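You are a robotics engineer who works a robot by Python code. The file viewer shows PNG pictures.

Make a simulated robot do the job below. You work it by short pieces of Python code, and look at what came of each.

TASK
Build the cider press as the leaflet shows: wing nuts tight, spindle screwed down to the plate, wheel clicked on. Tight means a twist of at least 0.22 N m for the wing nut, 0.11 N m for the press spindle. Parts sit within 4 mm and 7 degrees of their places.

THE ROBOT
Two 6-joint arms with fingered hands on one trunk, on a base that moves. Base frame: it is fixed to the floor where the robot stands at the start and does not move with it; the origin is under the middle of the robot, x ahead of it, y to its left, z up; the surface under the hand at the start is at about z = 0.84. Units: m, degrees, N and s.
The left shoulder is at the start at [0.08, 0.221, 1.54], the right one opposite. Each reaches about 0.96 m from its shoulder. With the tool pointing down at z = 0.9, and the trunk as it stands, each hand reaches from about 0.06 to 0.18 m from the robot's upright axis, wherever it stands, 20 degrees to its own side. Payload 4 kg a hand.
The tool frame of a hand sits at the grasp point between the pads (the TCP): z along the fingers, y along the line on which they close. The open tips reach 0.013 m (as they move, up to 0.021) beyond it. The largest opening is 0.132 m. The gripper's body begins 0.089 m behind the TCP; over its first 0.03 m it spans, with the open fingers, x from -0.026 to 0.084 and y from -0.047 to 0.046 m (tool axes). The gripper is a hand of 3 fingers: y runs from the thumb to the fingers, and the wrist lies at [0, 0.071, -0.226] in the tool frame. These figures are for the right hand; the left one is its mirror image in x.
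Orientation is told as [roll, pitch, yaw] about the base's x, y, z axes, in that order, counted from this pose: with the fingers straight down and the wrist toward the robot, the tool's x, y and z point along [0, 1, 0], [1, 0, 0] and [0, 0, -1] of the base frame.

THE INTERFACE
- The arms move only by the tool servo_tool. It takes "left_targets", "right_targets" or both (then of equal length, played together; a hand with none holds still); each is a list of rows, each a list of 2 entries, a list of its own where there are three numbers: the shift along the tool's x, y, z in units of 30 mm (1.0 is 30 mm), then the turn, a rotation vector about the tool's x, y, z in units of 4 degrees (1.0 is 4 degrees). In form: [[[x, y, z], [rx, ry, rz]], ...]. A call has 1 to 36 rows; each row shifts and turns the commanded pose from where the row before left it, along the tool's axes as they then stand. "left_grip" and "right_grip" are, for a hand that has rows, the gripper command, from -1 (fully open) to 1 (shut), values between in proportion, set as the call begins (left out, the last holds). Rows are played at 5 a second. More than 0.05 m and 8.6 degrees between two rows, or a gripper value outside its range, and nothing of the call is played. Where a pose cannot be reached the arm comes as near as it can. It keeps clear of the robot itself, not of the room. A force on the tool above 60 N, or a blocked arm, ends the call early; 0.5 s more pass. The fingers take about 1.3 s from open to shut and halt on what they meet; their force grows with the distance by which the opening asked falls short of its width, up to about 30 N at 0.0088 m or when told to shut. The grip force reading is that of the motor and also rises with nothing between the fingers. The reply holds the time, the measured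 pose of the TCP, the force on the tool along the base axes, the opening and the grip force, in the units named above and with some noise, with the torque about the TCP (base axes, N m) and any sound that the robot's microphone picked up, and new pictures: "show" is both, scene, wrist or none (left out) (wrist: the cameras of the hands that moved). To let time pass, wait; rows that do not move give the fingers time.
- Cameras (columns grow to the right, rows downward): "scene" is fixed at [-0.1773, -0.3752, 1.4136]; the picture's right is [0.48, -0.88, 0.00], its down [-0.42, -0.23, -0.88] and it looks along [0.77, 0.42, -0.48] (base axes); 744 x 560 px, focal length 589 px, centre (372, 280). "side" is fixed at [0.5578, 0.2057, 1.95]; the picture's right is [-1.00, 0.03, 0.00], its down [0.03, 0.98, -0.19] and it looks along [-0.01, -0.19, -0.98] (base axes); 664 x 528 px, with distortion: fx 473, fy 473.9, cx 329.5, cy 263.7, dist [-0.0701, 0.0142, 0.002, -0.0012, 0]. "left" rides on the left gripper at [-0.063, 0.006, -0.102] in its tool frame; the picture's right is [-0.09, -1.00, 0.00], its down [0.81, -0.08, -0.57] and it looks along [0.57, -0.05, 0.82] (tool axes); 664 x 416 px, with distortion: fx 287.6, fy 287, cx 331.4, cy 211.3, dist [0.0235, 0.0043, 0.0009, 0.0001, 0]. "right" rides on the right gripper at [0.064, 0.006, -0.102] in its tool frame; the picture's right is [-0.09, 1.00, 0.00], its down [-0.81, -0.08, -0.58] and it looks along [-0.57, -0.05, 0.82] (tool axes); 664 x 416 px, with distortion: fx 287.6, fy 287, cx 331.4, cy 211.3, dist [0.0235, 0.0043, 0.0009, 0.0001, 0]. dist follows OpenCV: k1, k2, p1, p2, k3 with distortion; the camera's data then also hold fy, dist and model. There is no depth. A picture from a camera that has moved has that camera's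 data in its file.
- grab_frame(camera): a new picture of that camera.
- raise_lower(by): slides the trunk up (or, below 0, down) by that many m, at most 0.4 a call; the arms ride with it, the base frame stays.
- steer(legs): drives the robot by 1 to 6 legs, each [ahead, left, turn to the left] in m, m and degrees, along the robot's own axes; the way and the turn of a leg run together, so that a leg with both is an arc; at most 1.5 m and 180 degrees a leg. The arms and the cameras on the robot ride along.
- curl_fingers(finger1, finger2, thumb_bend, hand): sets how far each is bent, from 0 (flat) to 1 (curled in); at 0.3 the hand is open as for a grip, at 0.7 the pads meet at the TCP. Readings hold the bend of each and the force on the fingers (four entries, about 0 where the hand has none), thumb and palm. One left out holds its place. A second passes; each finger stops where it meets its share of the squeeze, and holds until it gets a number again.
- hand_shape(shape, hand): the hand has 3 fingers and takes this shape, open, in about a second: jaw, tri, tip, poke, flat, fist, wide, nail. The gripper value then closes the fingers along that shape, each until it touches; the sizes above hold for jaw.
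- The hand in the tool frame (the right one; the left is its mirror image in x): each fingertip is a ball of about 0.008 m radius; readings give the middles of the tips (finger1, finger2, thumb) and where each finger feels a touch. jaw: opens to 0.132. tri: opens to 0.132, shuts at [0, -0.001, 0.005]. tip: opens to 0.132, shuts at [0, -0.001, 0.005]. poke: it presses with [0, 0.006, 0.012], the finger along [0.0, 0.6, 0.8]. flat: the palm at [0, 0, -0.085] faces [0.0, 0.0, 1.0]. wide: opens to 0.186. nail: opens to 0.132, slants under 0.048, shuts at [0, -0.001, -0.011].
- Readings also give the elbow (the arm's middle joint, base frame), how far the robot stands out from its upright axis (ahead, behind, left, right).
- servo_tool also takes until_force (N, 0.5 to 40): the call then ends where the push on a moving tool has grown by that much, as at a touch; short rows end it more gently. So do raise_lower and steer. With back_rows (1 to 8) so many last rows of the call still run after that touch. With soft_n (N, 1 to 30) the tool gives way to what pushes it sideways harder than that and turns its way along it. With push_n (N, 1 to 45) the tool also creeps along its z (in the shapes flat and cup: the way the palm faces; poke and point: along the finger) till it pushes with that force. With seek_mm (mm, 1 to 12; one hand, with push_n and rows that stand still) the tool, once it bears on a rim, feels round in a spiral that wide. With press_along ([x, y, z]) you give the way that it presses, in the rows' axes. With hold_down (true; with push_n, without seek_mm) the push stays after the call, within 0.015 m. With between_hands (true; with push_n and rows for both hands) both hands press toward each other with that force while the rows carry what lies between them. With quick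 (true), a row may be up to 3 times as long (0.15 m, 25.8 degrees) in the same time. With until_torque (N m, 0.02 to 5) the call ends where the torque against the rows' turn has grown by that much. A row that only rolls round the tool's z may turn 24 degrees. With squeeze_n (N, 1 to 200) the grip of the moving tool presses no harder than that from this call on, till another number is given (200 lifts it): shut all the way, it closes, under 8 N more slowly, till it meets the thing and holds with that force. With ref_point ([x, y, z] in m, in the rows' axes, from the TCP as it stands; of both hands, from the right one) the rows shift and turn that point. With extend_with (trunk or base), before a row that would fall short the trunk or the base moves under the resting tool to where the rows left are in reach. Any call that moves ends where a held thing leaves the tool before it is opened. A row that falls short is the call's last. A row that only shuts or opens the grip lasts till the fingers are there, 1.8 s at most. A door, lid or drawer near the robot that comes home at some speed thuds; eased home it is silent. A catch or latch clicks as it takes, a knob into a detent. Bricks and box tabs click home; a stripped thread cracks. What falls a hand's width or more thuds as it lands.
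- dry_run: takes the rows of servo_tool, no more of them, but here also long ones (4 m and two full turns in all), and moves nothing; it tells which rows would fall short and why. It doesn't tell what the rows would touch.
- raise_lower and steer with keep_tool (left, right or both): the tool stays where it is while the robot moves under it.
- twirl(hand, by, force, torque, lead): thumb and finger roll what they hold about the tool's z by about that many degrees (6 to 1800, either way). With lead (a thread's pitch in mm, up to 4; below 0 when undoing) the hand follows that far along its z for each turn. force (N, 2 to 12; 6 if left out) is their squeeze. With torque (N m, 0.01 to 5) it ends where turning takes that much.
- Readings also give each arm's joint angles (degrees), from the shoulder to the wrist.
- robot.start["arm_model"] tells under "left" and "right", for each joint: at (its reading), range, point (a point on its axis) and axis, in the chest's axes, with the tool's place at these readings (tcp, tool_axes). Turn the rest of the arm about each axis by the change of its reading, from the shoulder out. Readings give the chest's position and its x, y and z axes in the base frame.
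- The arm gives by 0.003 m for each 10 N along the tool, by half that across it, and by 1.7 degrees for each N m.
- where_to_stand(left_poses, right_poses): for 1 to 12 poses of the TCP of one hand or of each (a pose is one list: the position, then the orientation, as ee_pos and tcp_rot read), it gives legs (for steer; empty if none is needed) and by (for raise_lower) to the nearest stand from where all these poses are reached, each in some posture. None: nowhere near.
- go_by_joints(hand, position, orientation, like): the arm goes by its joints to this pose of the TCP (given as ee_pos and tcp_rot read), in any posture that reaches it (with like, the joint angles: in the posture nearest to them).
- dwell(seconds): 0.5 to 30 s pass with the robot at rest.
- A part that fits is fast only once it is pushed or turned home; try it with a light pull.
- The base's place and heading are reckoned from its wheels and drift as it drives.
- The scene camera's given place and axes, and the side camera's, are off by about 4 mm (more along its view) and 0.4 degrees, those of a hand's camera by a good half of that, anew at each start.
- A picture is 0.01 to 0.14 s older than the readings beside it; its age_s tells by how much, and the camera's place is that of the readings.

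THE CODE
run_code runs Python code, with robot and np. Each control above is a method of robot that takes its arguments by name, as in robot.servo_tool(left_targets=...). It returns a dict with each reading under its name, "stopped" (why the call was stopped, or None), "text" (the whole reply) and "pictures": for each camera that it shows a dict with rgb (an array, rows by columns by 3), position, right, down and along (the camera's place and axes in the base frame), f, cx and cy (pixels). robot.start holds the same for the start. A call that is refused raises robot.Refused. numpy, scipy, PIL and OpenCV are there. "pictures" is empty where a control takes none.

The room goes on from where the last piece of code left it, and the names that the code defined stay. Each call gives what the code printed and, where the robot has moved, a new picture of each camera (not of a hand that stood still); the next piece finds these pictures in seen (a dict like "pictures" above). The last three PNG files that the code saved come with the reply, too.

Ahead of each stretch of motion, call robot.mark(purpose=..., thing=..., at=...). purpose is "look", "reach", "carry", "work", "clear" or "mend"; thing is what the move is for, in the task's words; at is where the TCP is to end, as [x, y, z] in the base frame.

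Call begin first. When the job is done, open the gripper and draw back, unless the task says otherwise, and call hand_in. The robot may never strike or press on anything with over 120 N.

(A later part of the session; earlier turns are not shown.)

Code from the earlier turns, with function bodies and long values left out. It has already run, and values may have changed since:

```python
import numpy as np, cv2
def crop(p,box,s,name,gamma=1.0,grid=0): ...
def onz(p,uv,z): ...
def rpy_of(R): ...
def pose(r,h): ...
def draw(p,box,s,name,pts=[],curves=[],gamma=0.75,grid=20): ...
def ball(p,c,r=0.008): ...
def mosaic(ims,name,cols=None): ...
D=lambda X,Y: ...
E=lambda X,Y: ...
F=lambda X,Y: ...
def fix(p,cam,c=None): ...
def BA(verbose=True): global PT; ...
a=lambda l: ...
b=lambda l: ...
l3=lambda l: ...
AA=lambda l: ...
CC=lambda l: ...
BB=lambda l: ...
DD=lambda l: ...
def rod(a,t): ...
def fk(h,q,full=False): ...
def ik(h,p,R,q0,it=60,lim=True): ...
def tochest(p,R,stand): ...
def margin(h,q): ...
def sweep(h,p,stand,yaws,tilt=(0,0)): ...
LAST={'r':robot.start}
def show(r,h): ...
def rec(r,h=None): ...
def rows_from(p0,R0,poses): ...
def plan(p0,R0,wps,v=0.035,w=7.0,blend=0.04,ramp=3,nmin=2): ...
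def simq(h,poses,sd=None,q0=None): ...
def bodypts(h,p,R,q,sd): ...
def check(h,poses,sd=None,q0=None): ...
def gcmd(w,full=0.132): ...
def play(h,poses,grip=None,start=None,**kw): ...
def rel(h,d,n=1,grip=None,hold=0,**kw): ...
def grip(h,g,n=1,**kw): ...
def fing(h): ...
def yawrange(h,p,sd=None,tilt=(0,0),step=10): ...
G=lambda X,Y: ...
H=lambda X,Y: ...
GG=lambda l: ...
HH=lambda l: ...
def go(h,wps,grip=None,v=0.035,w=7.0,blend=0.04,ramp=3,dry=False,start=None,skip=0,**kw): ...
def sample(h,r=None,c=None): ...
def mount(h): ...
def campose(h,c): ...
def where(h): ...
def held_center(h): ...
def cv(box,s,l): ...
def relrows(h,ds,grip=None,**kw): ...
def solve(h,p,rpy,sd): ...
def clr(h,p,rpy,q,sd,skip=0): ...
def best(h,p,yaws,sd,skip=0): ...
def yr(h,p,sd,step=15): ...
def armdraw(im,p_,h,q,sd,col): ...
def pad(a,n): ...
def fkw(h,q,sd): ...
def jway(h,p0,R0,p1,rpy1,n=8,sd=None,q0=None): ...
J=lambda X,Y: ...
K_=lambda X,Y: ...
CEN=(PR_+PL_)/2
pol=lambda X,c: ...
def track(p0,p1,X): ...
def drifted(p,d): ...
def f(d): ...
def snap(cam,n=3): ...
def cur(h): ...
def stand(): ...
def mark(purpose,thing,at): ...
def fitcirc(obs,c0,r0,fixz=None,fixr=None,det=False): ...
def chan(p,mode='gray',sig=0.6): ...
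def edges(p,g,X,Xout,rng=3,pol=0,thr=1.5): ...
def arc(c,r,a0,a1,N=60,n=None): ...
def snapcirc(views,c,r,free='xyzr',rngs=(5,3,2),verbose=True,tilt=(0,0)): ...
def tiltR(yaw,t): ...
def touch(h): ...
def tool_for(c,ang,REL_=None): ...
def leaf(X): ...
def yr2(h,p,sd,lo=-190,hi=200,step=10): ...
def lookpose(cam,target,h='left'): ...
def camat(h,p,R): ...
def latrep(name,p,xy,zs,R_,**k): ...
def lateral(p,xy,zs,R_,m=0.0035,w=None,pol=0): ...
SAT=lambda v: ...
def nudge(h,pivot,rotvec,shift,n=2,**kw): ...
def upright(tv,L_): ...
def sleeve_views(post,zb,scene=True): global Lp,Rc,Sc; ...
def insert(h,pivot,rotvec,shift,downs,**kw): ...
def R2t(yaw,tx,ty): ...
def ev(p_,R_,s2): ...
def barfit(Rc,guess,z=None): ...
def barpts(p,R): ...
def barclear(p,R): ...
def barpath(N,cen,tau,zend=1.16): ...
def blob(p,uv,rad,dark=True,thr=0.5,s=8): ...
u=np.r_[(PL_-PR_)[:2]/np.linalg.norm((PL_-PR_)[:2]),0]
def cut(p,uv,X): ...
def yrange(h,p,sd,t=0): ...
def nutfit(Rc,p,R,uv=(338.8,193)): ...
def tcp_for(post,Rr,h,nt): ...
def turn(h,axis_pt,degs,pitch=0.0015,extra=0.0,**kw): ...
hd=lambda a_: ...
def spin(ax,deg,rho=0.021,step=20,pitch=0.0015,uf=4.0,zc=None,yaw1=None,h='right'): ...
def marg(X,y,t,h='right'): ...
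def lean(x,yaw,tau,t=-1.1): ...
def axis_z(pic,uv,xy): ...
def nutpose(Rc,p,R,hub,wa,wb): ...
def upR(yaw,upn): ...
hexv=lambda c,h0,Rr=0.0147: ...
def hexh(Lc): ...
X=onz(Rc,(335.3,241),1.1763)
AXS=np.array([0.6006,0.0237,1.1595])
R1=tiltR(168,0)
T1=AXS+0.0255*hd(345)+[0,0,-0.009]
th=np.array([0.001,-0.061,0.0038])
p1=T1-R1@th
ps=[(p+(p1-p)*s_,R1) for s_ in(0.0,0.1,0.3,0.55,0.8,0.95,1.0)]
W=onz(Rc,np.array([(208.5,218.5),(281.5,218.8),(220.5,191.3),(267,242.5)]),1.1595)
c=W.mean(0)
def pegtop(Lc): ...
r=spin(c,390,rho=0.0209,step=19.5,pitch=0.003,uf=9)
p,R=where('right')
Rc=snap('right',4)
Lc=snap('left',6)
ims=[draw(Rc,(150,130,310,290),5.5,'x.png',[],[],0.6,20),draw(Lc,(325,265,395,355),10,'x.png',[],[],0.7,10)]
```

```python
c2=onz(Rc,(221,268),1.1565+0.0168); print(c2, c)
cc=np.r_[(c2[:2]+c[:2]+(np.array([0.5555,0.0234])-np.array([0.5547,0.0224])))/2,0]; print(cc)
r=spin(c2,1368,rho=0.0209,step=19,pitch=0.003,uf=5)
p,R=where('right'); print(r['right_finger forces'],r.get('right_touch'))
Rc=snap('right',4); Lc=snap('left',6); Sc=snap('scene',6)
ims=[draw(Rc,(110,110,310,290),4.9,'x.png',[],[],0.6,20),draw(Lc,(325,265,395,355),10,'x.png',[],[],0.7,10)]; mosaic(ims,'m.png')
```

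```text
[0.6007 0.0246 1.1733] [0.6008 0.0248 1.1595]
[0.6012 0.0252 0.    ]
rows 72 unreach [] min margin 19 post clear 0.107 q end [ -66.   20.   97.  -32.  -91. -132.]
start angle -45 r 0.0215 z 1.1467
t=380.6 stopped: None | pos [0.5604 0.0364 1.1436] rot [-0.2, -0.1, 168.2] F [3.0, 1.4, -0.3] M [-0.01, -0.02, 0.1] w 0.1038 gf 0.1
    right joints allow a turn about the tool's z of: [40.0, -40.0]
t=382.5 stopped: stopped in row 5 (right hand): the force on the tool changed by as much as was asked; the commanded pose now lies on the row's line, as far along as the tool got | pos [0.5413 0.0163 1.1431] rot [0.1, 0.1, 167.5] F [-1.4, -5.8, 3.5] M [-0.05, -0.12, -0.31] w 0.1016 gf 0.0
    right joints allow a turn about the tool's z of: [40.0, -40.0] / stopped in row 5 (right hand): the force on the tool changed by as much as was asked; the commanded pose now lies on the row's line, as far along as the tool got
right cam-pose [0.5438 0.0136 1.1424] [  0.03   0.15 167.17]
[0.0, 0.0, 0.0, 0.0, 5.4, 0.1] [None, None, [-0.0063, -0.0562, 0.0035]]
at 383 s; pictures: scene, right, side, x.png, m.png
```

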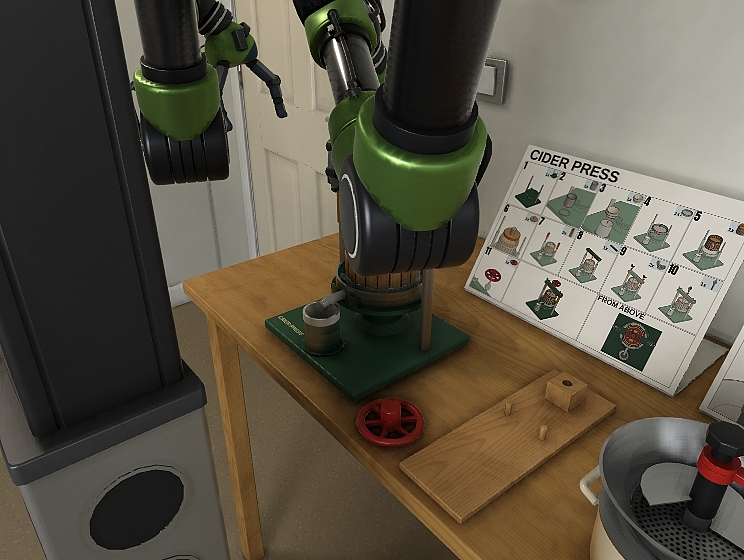

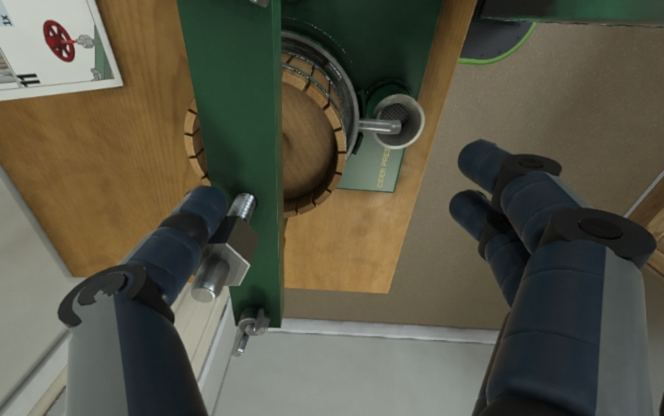

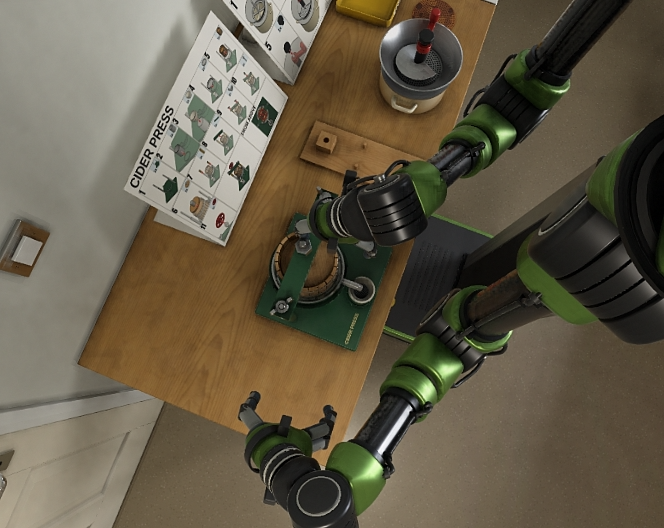

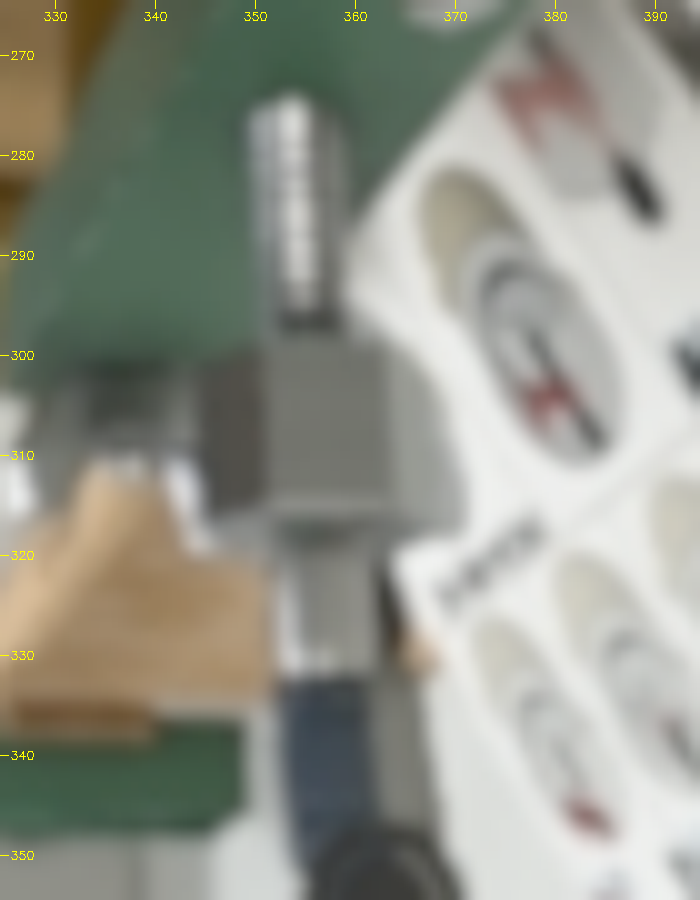

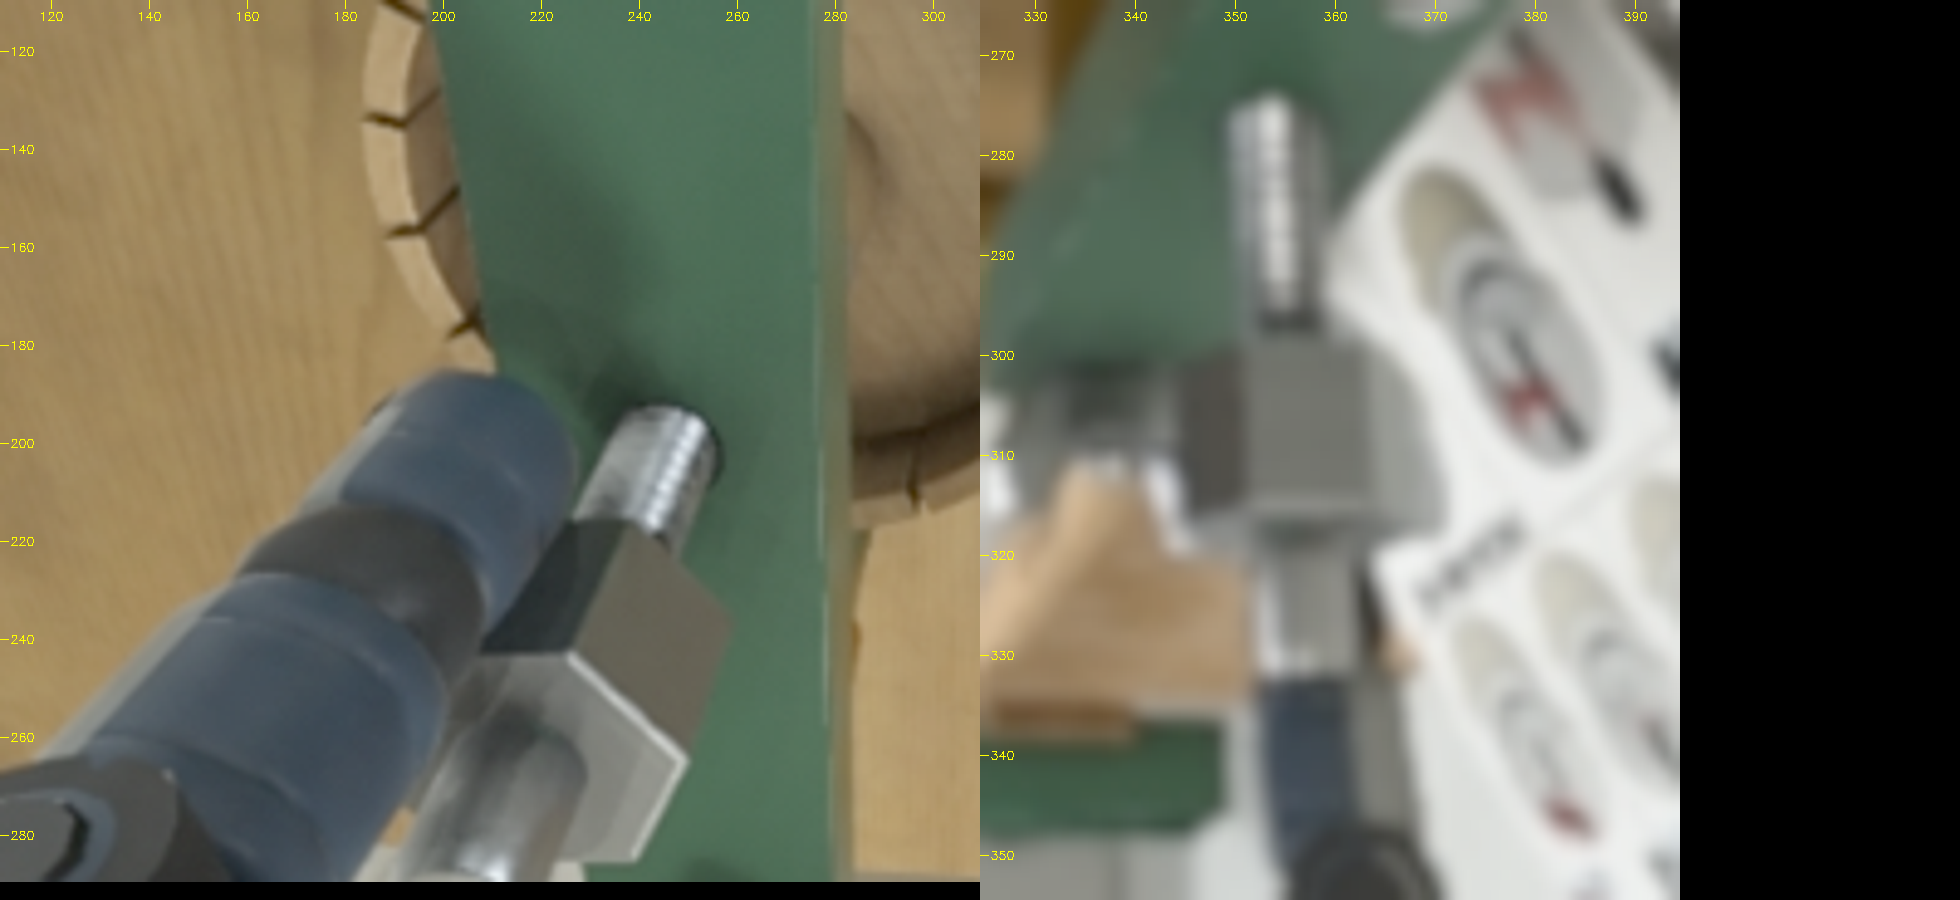

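```python
X0=np.r_[CEN[:2],0]
hole=onz(Rc,(245,203),1.101); print('axis',hole,'in tool',R.T@(hole-p), r['right_fingertips'])
pg=axis_z(Rc,(203.5,296),hole[:2]); print('peg top',pg)
for nm,uv in (('hole',(353.8,277.4)),('pegtop now',(357,331.0)),('hex near edge now',(357,315.3))): print(nm,cut(Lc,np.array(uv),X0))
print('hover picture: tip',cut(Lc,np.array((354.7,284.3)),X0),'hex near edge',cut(Lc,np.array((363,371.)),X0+0.013*u),' now',cut(Lc,np.array((357,315.3)),X0+0.013*u), 'tip near rim',cut(Lc,np.array((354.7,282.6)),X0+0.005*u))
print('knob top centre',cut(Lc,np.array((350.5,243.5)),X0))
W=onz(Rc,np.array([(225.5,243),(249.5,265),(239,285)]),pg[2]-0.0165); d=W-hole; print(np.linalg.norm(d[:,:2],axis=1),np.degrees(np.arctan2(d[:,1],d[:,0]))%60)
T_=p+R@(np.array(r['right_fingertips'][2])+[0.001,0,0]); d=T_-hole; print('thumb',np.linalg.norm(d[:2]),np.degrees(np.arctan2(d[1],d[0]))%360,T_[2])
crop(Rc,(160,180,280,320),7,'rc.png',0.7,20); crop(Lc,(325,215,385,275),14,'lc.png',0.7,10)
```

```text
axis [0.6015 0.0237 1.101 ] in tool [-0.0226 -0.0539  0.0416] [[0.0123, 0.0599, 0.0048], [-0.012, 0.0591, 0.0054], [0.0, -0.0557, 0.0049]]
peg top [0.6013 0.0239 1.1683]
hole (np.float64(-2.54), np.float64(1.1015))
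pegtop now (np.float64(-2.3), np.float64(1.1678))
hex near edge now (np.float64(-1.18), np.float64(1.1498))
hover picture: tip (np.float64(-1.85), np.float64(1.1108)) hex near edge (np.float64(-1.84), np.float64(1.2102))  now (np.float64(-4.83), np.float64(1.1534)) tip near rim (np.float64(-3.11), np.float64(1.1105))
knob top centre (np.float64(-4.61), np.float64(1.0512))
[0.0149 0.0147 0.015 ] [45.1919 43.1624 42.6075]
thumb 0.023652362166590186 261.2162795410486 1.1376735866324368
at 383 s; pictures: rc.png, lc.png
```

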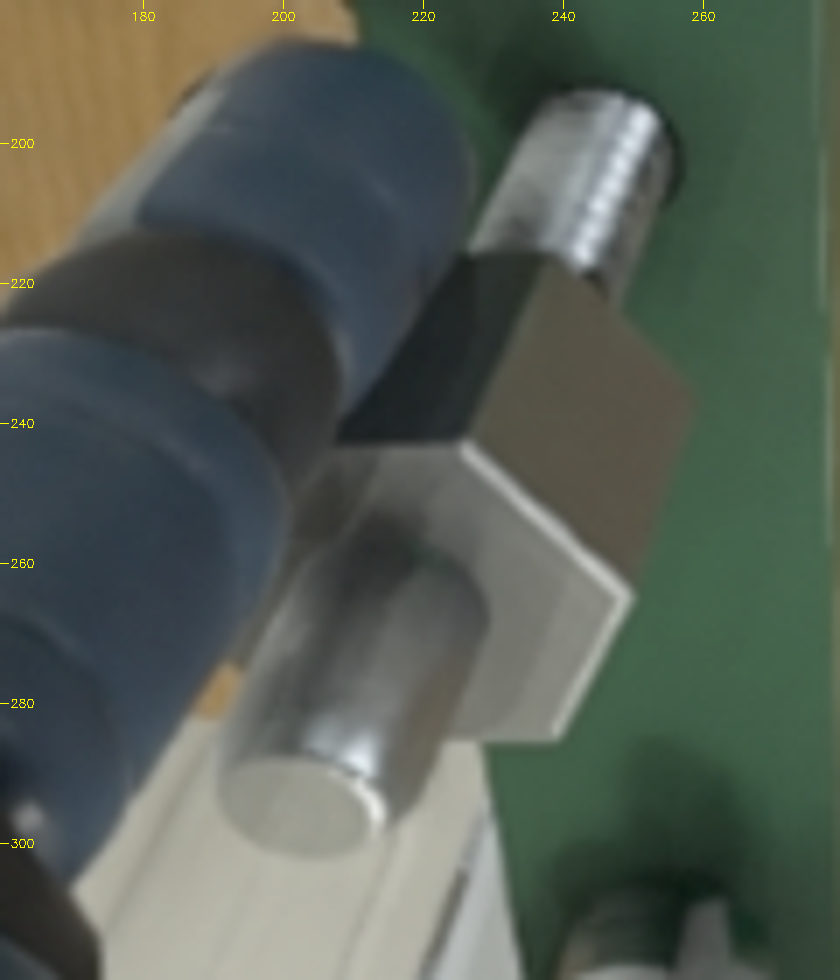

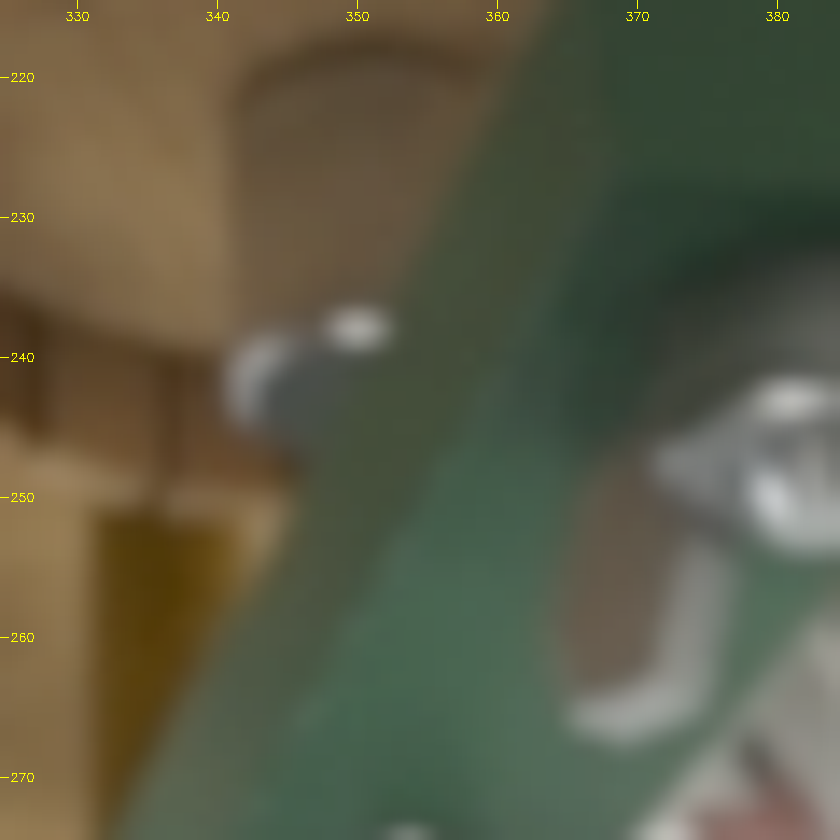

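```python
def spin2(ax,deg,rho,z0,pitch,uf,step=19,th=np.array([0.001,-0.0605,0.0042]),h='right',lead_in=()):
    p,R=cur(h); F_=np.array(LAST['r'][h+'_contact_force']); pc=p-F_*[0.00015,0.00015,0.0003]*(np.linalg.norm(F_)>2.5)
    T0=pc+R@th; a0=np.degrees(np.arctan2(T0[1]-ax[1],T0[0]-ax[0])); print('start',a0,np.hypot(*(T0-ax)[:2]),T0[2]); ps=[]
    for (da,rr,zz) in lead_in: ps.append((np.r_[ax[:2],zz]+rr*hd(a0-da)-R@th,R))
    d0=lead_in[-1][0] if lead_in else 0; n=int(np.ceil(deg/step))
    for i in range(1,n+1):
        d=deg*i/n; ps.append((np.r_[ax[:2],z0-pitch*d/360]+rho*hd(a0-d0-d)-R@th,R))
    qs=check(h,ps); assert all(ok for _,ok in qs)
    return play(h,ps,start=(pc,R),until_force=uf)
axs=np.array([0.6014,0.0238,0])
r=spin2(axs,620,0.0211,1.1455,0.0025,7.5,lead_in=[(4,0.0245,1.140),(14,0.0235,1.145)])
p,R=where('right'); print(r['right_finger forces'],r.get('right_touch'))
Rc=snap('right',4); Lc=snap('left',6)
ims=[draw(Rc,(110,110,310,310),4.5,'x.png',[],[],0.6,20),draw(Lc,(325,265,395,355),10,'x.png',[],[],0.7,10)]; mosaic(ims,'m.png')
```

```text
start -86.60668741691778 0.023746143955953418 1.1373363981690723
rows 35 unreach [] min margin 19 post clear 0.111 q end [ -65.   20.   98.  -32.  -92. -133.]
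t=384.2 stopped: stopped in row 4 (right hand): the force on the tool changed by as much as was asked; the commanded pose now lies on the row's line, as far along as the tool got | pos [0.5334 0.0181 1.1492] rot [0.0, -0.1, 167.0] F [0.6, -4.4, -0.6] M [0.01, 0.02, -0.26] w 0.1024 gf 0.1
    right joints allow a turn about the tool's z of: [40.0, -40.0] / stopped in row 4 (right hand): the force on the tool changed by as much as was asked; the commanded pose now lies on the row's line, as far along as the tool got
right cam-pose [0.5351 0.0167 1.1507] [  0.05  -0.12 166.71]
[0.0, 0.0, 0.0, 0.0, 4.4, 0.0] [None, None, [-0.0066, -0.0601, -0.0042]]
at 384 s; pictures: scene, right, side, x.png, m.png
```

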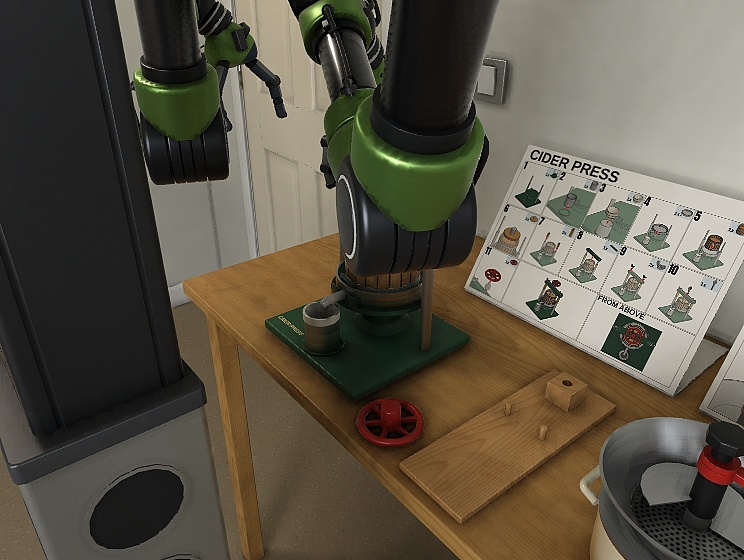

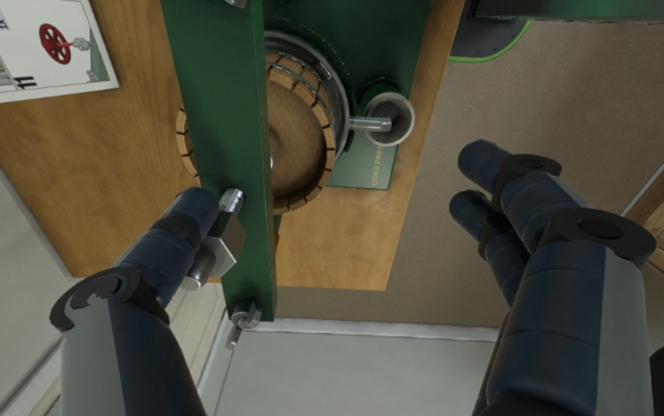

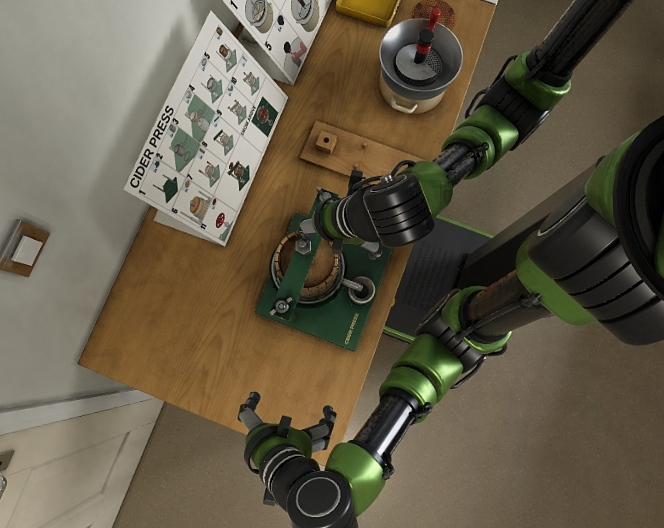

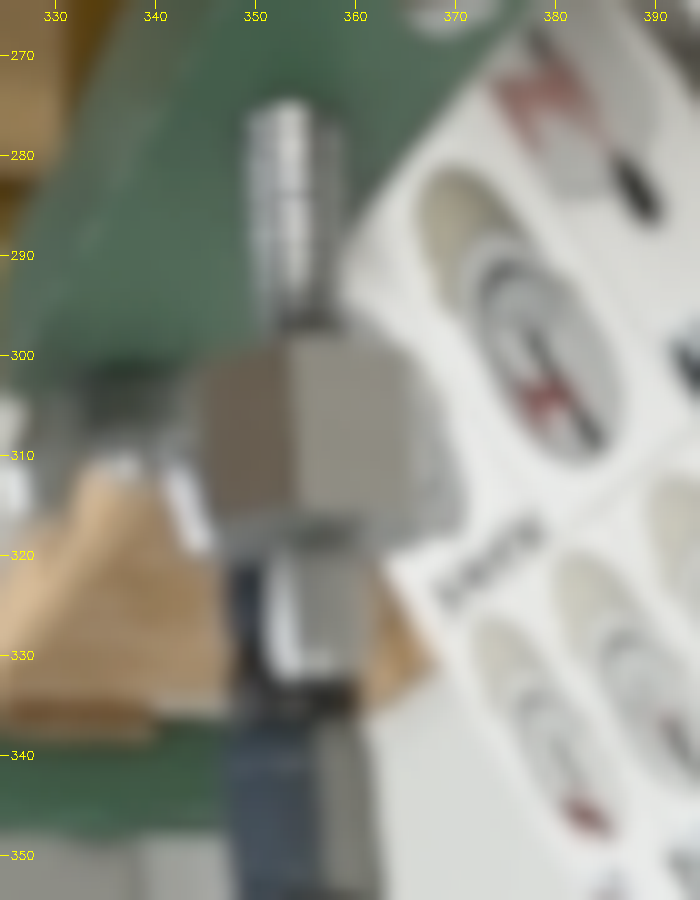

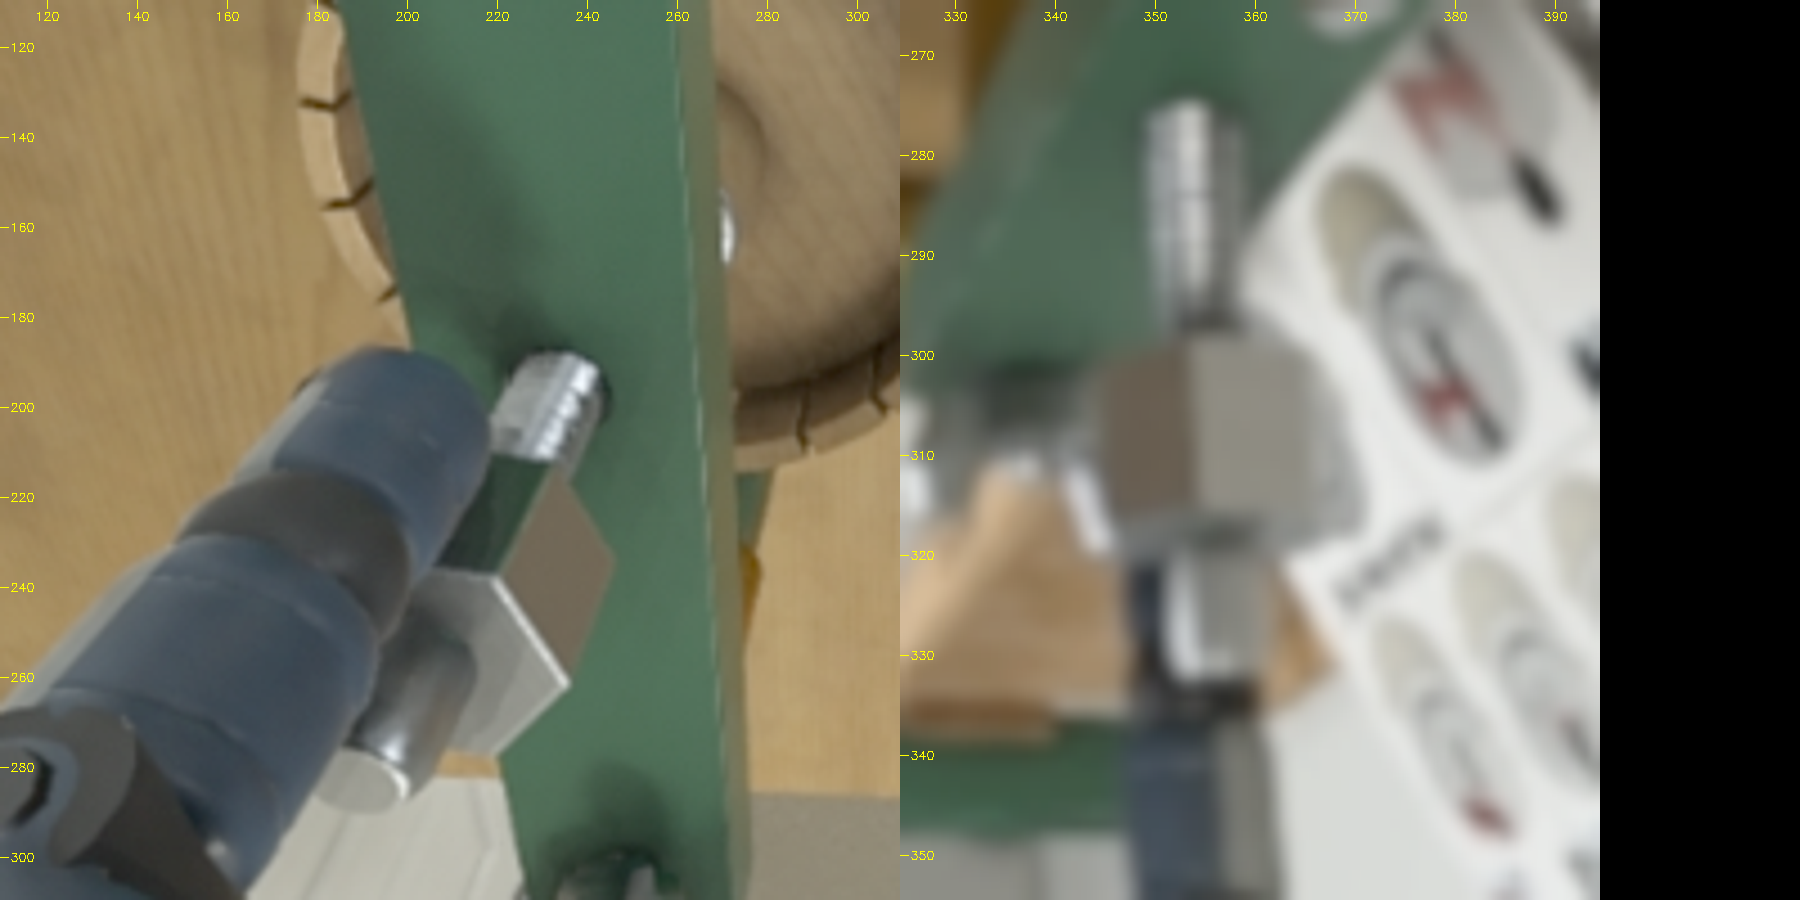

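```python
def spin3(ax,deg,rho,z0,pitch,uf,ell=0.0011,step=19,th=np.array([0.001,-0.0605,0.0042]),h='right'):
    p,R=cur(h); F_=np.array(LAST['r'][h+'_contact_force']); pc=p-F_*[0.00015,0.00015,0.0003]*(np.linalg.norm(F_)>2.5); yw=rpy_of(R)[2]
    T0=pc+R@th; a0=np.degrees(np.arctan2(T0[1]-ax[1],T0[0]-ax[0])); print('start',a0,np.hypot(*(T0-ax)[:2]),T0[2]); ps=[]; n=int(np.ceil(deg/step))
    for i in range(1,n+1):
        d=deg*i/n; rr=rho+ell*np.sin(np.radians(a0-d-yw))**2; ps.append((np.r_[ax[:2],(T0[2] if z0 is None else z0)-pitch*d/360]+rr*hd(a0-d)-R@th,R))
    qs=check(h,ps); assert all(ok for _,ok in qs)
    return play(h,ps,start=(pc,R),until_force=uf)
def pegrow(Lc):
    g=Lc['rgb'].astype(np.float32).mean(2); return g
hole=onz(Rc,(233.7,198),1.101); print(hole,R.T@(hole-p)); Lprev=Lc
r=spin3(hole,228,0.0210,None,0.003,12)
p,R=where('right'); print(r['right_finger forces'],r.get('right_touch'))
Rc=snap('right',4); Lc=snap('left',6)
ims=[draw(Rc,(110,90,310,290),4.5,'x.png',[],[],0.6,20),draw(Lc,(325,265,395,355),10,'x.png',[],[],0.7,10)]; mosaic(ims,'m.png')
```

```text
[0.6019 0.0249 1.101 ] [-0.0233 -0.0632  0.0495]
start -110.09513061136805 0.023831902646775475 1.1465055023376751
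rows 12 unreach [] min margin 19 post clear 0.122 q end [ -66.   21.   97.  -32.  -93. -133.]
t=385.7 stopped: stopped in row 4 (right hand): the force on the tool changed by as much as was asked; the commanded pose now lies on the row's line, as far along as the tool got | pos [0.5226 0.0264 1.1494] rot [0.4, -0.1, 166.0] F [-4.3, -0.4, 1.2] M [-0.02, -0.01, -0.14] w 0.1002 gf 0.0
    right joints allow a turn about the tool's z of: [30.0, -40.0] / stopped in row 4 (right hand): the force on the tool changed by as much as was asked; the commanded pose now lies on the row's line, as far along as the tool got
right cam-pose [0.5244 0.0221 1.1481] [  0.42   0.03 165.71]
[0.0, 0.0, 0.0, 0.0, 4.3, 0.0] [None, None, [-0.0047, -0.0667, 0.005]]
at 386 s; pictures: scene, right, side, x.png, m.png
```

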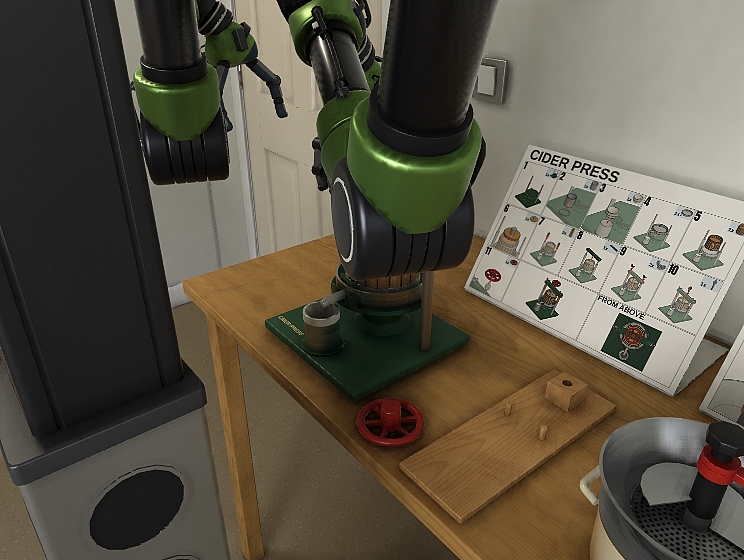

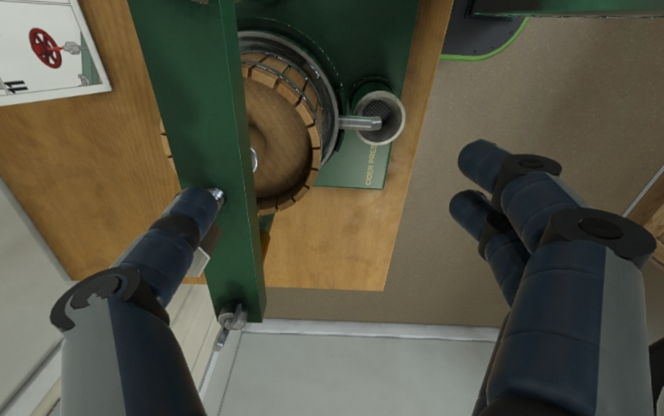

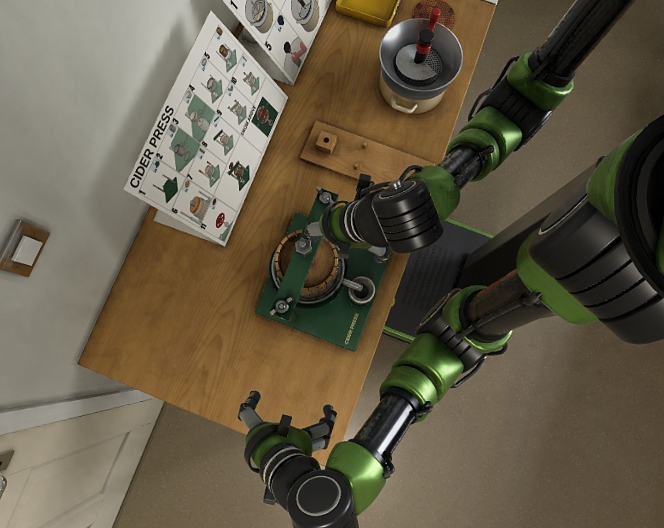

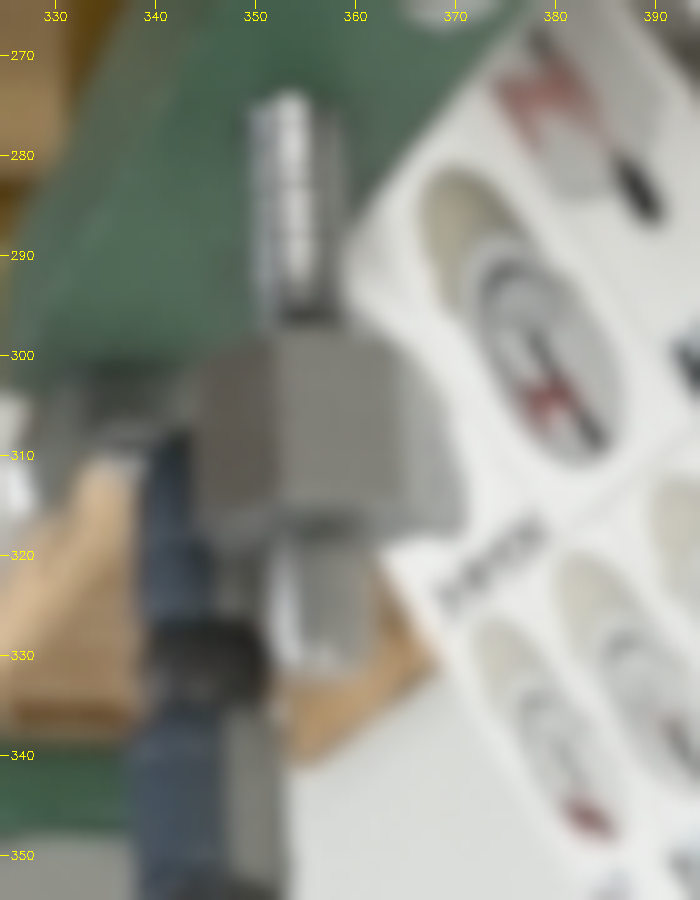

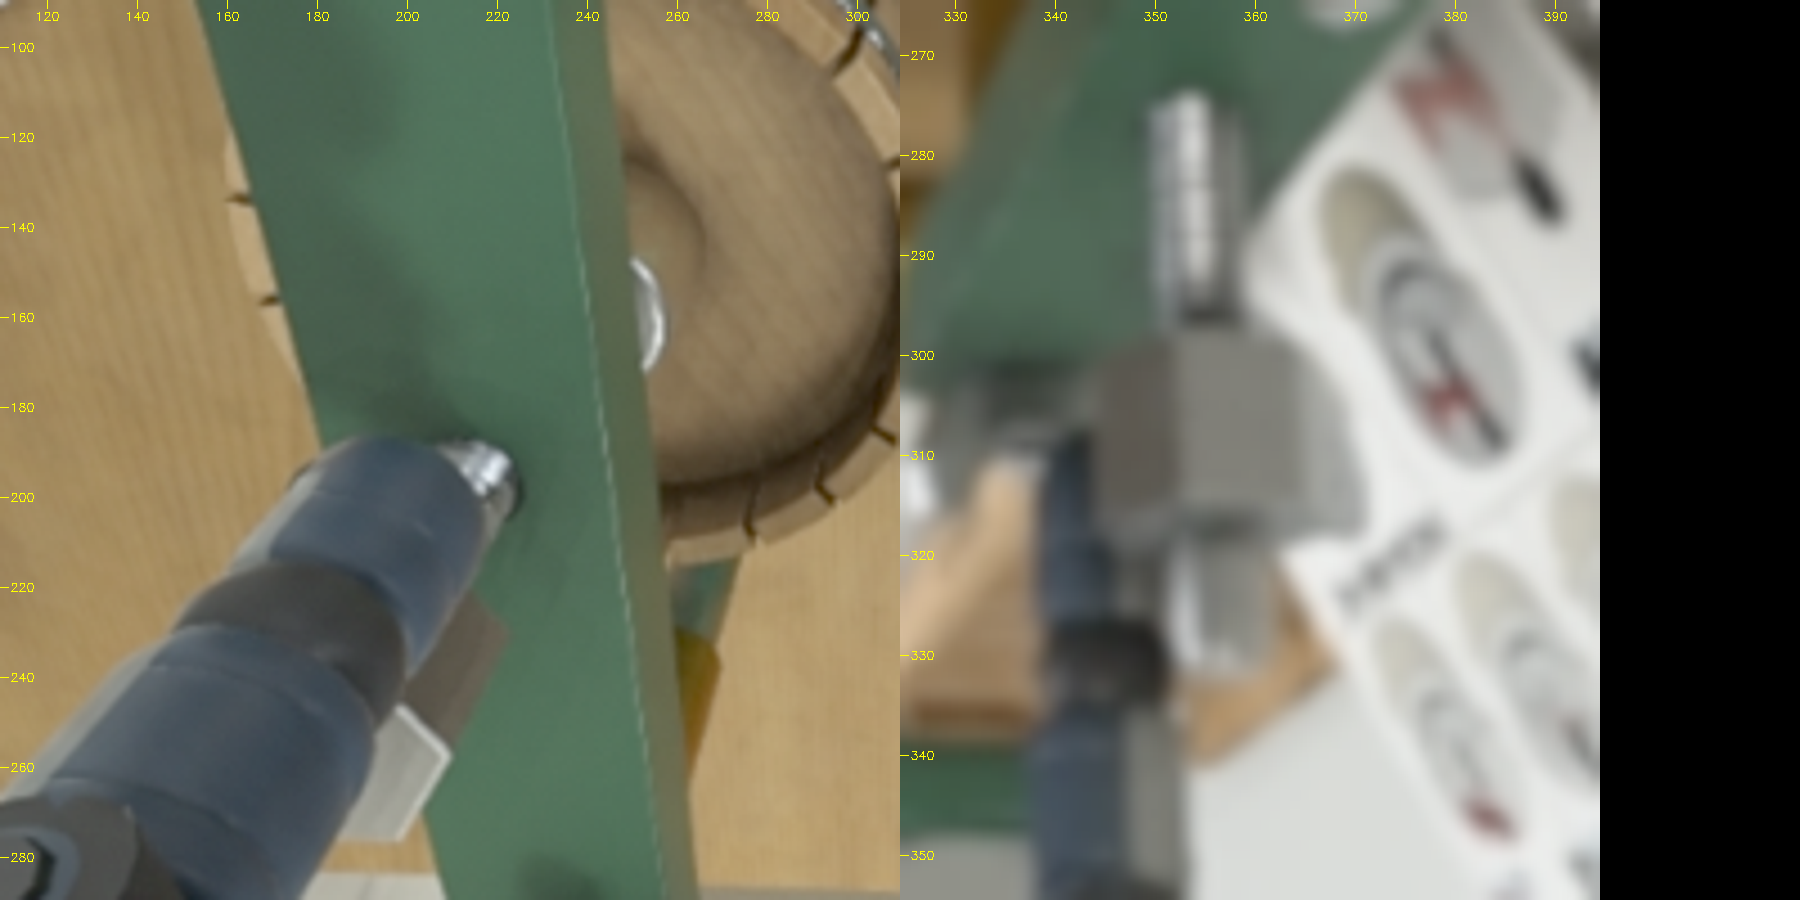

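```python
Sd=snap('side',8)
axs=np.array([0.6013,0.0240,1.151])
W=onz(Rc,np.array([(198,246.5),(209.3,258),(198.5,276)]),1.151); print(W, np.degrees(np.arctan2(*(W[2]-W[1])[[1,0]]))%60)
va=np.degrees(np.arctan2(*(W[2]-W[1])[[1,0]]))%60   # an edge runs along a vertex direction
yaw=va+30; 
while yaw<137: yaw+=60
print('yaw',yaw)
p,R=cur('right'); Rg=tiltR(yaw,-1.5); tg=np.r_[axs[:2],1.1415]-Rg@[0.001,0.0012,0.0045]
th=np.array([0.001,-0.0605,0.0042]); tp=lambda a_,rr,R_:np.r_[axs[:2],1.143]+rr*hd(a_)-R_@th
Rm=tiltR((166+yaw)/2,-0.5)
wps=[(tp(236,0.033,R),R),(tp(285,0.038,Rm),Rm),(tg,Rg)]
ps=go('right',wps,v=0.018,blend=0.012,ramp=2,dry=True)
print([round(float(np.linalg.norm((a_+b_@th-axs)[:2])),3) for a_,b_ in ps]); crop(Sd,(285,225,325,265),18,'x.png',0.7,10)
```

```text
[[0.589  0.0222 1.151 ]
 [0.5882 0.0301 1.151 ]
 [0.5998 0.0387 1.151 ]] 36.720227599213665
yaw 186.72022759921367
rows 8 unreach [] min margin 17 post clear 0.107 q end [ -58.   22.   96.  -17.  -83. -155.]
[0.029, 0.032, 0.034, 0.035, 0.037, 0.048, 0.058, 0.062]
at 386 s; pictures: x.png
```

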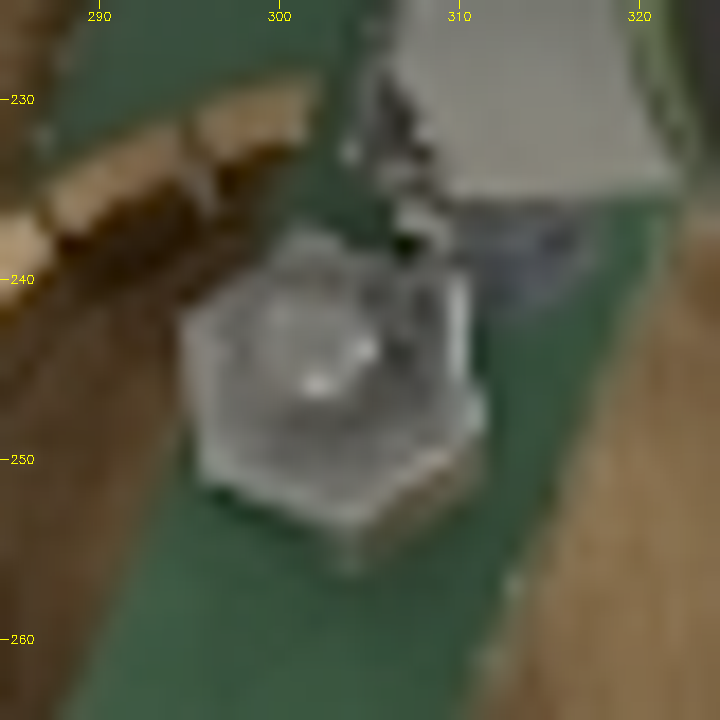

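```python
F_=np.array(LAST['r']['right_contact_force']); pc=p-F_*[0.00015,0.00015,0.0003]
mark('reach','spindle',tg)
r=go('right',wps,v=0.018,blend=0.012,ramp=2,start=(pc,R))
p,R=where('right'); Rc=snap('right',4); Lc=snap('left',6)
ims=[draw(Rc,(260,110,420,270),5.5,'x.png',[np.r_[(p+R@[0.001,0.0012,0.0045])[:2],1.1675]],[hexv(np.r_[(p+R@[0.001,0.0012,0.0045])[:2],1.151],36.7)],0.6,20),draw(Lc,(325,265,395,355),10,'x.png',[],[],0.7,10)]; mosaic(ims,'m.png')
```

```text
rows 8 unreach [] min margin 17 post clear 0.107 q end [ -58.   22.   96.  -17.  -83. -155.]
t=388.2 stopped: None | pos [0.6007 0.0304 1.148 ] rot [0.0, -1.6, -172.7] F [0.5, 0.0, -0.7] M [0.02, -0.01, -0.01] w 0.1026 gf 0.0
    right joints allow a turn about the tool's z of: [70.0, -10.0]
right cam-pose [0.6029 0.0276 1.1477] [   0.21   -1.55 -173.03]
at 388 s; pictures: scene, right, side, x.png, m.png
```

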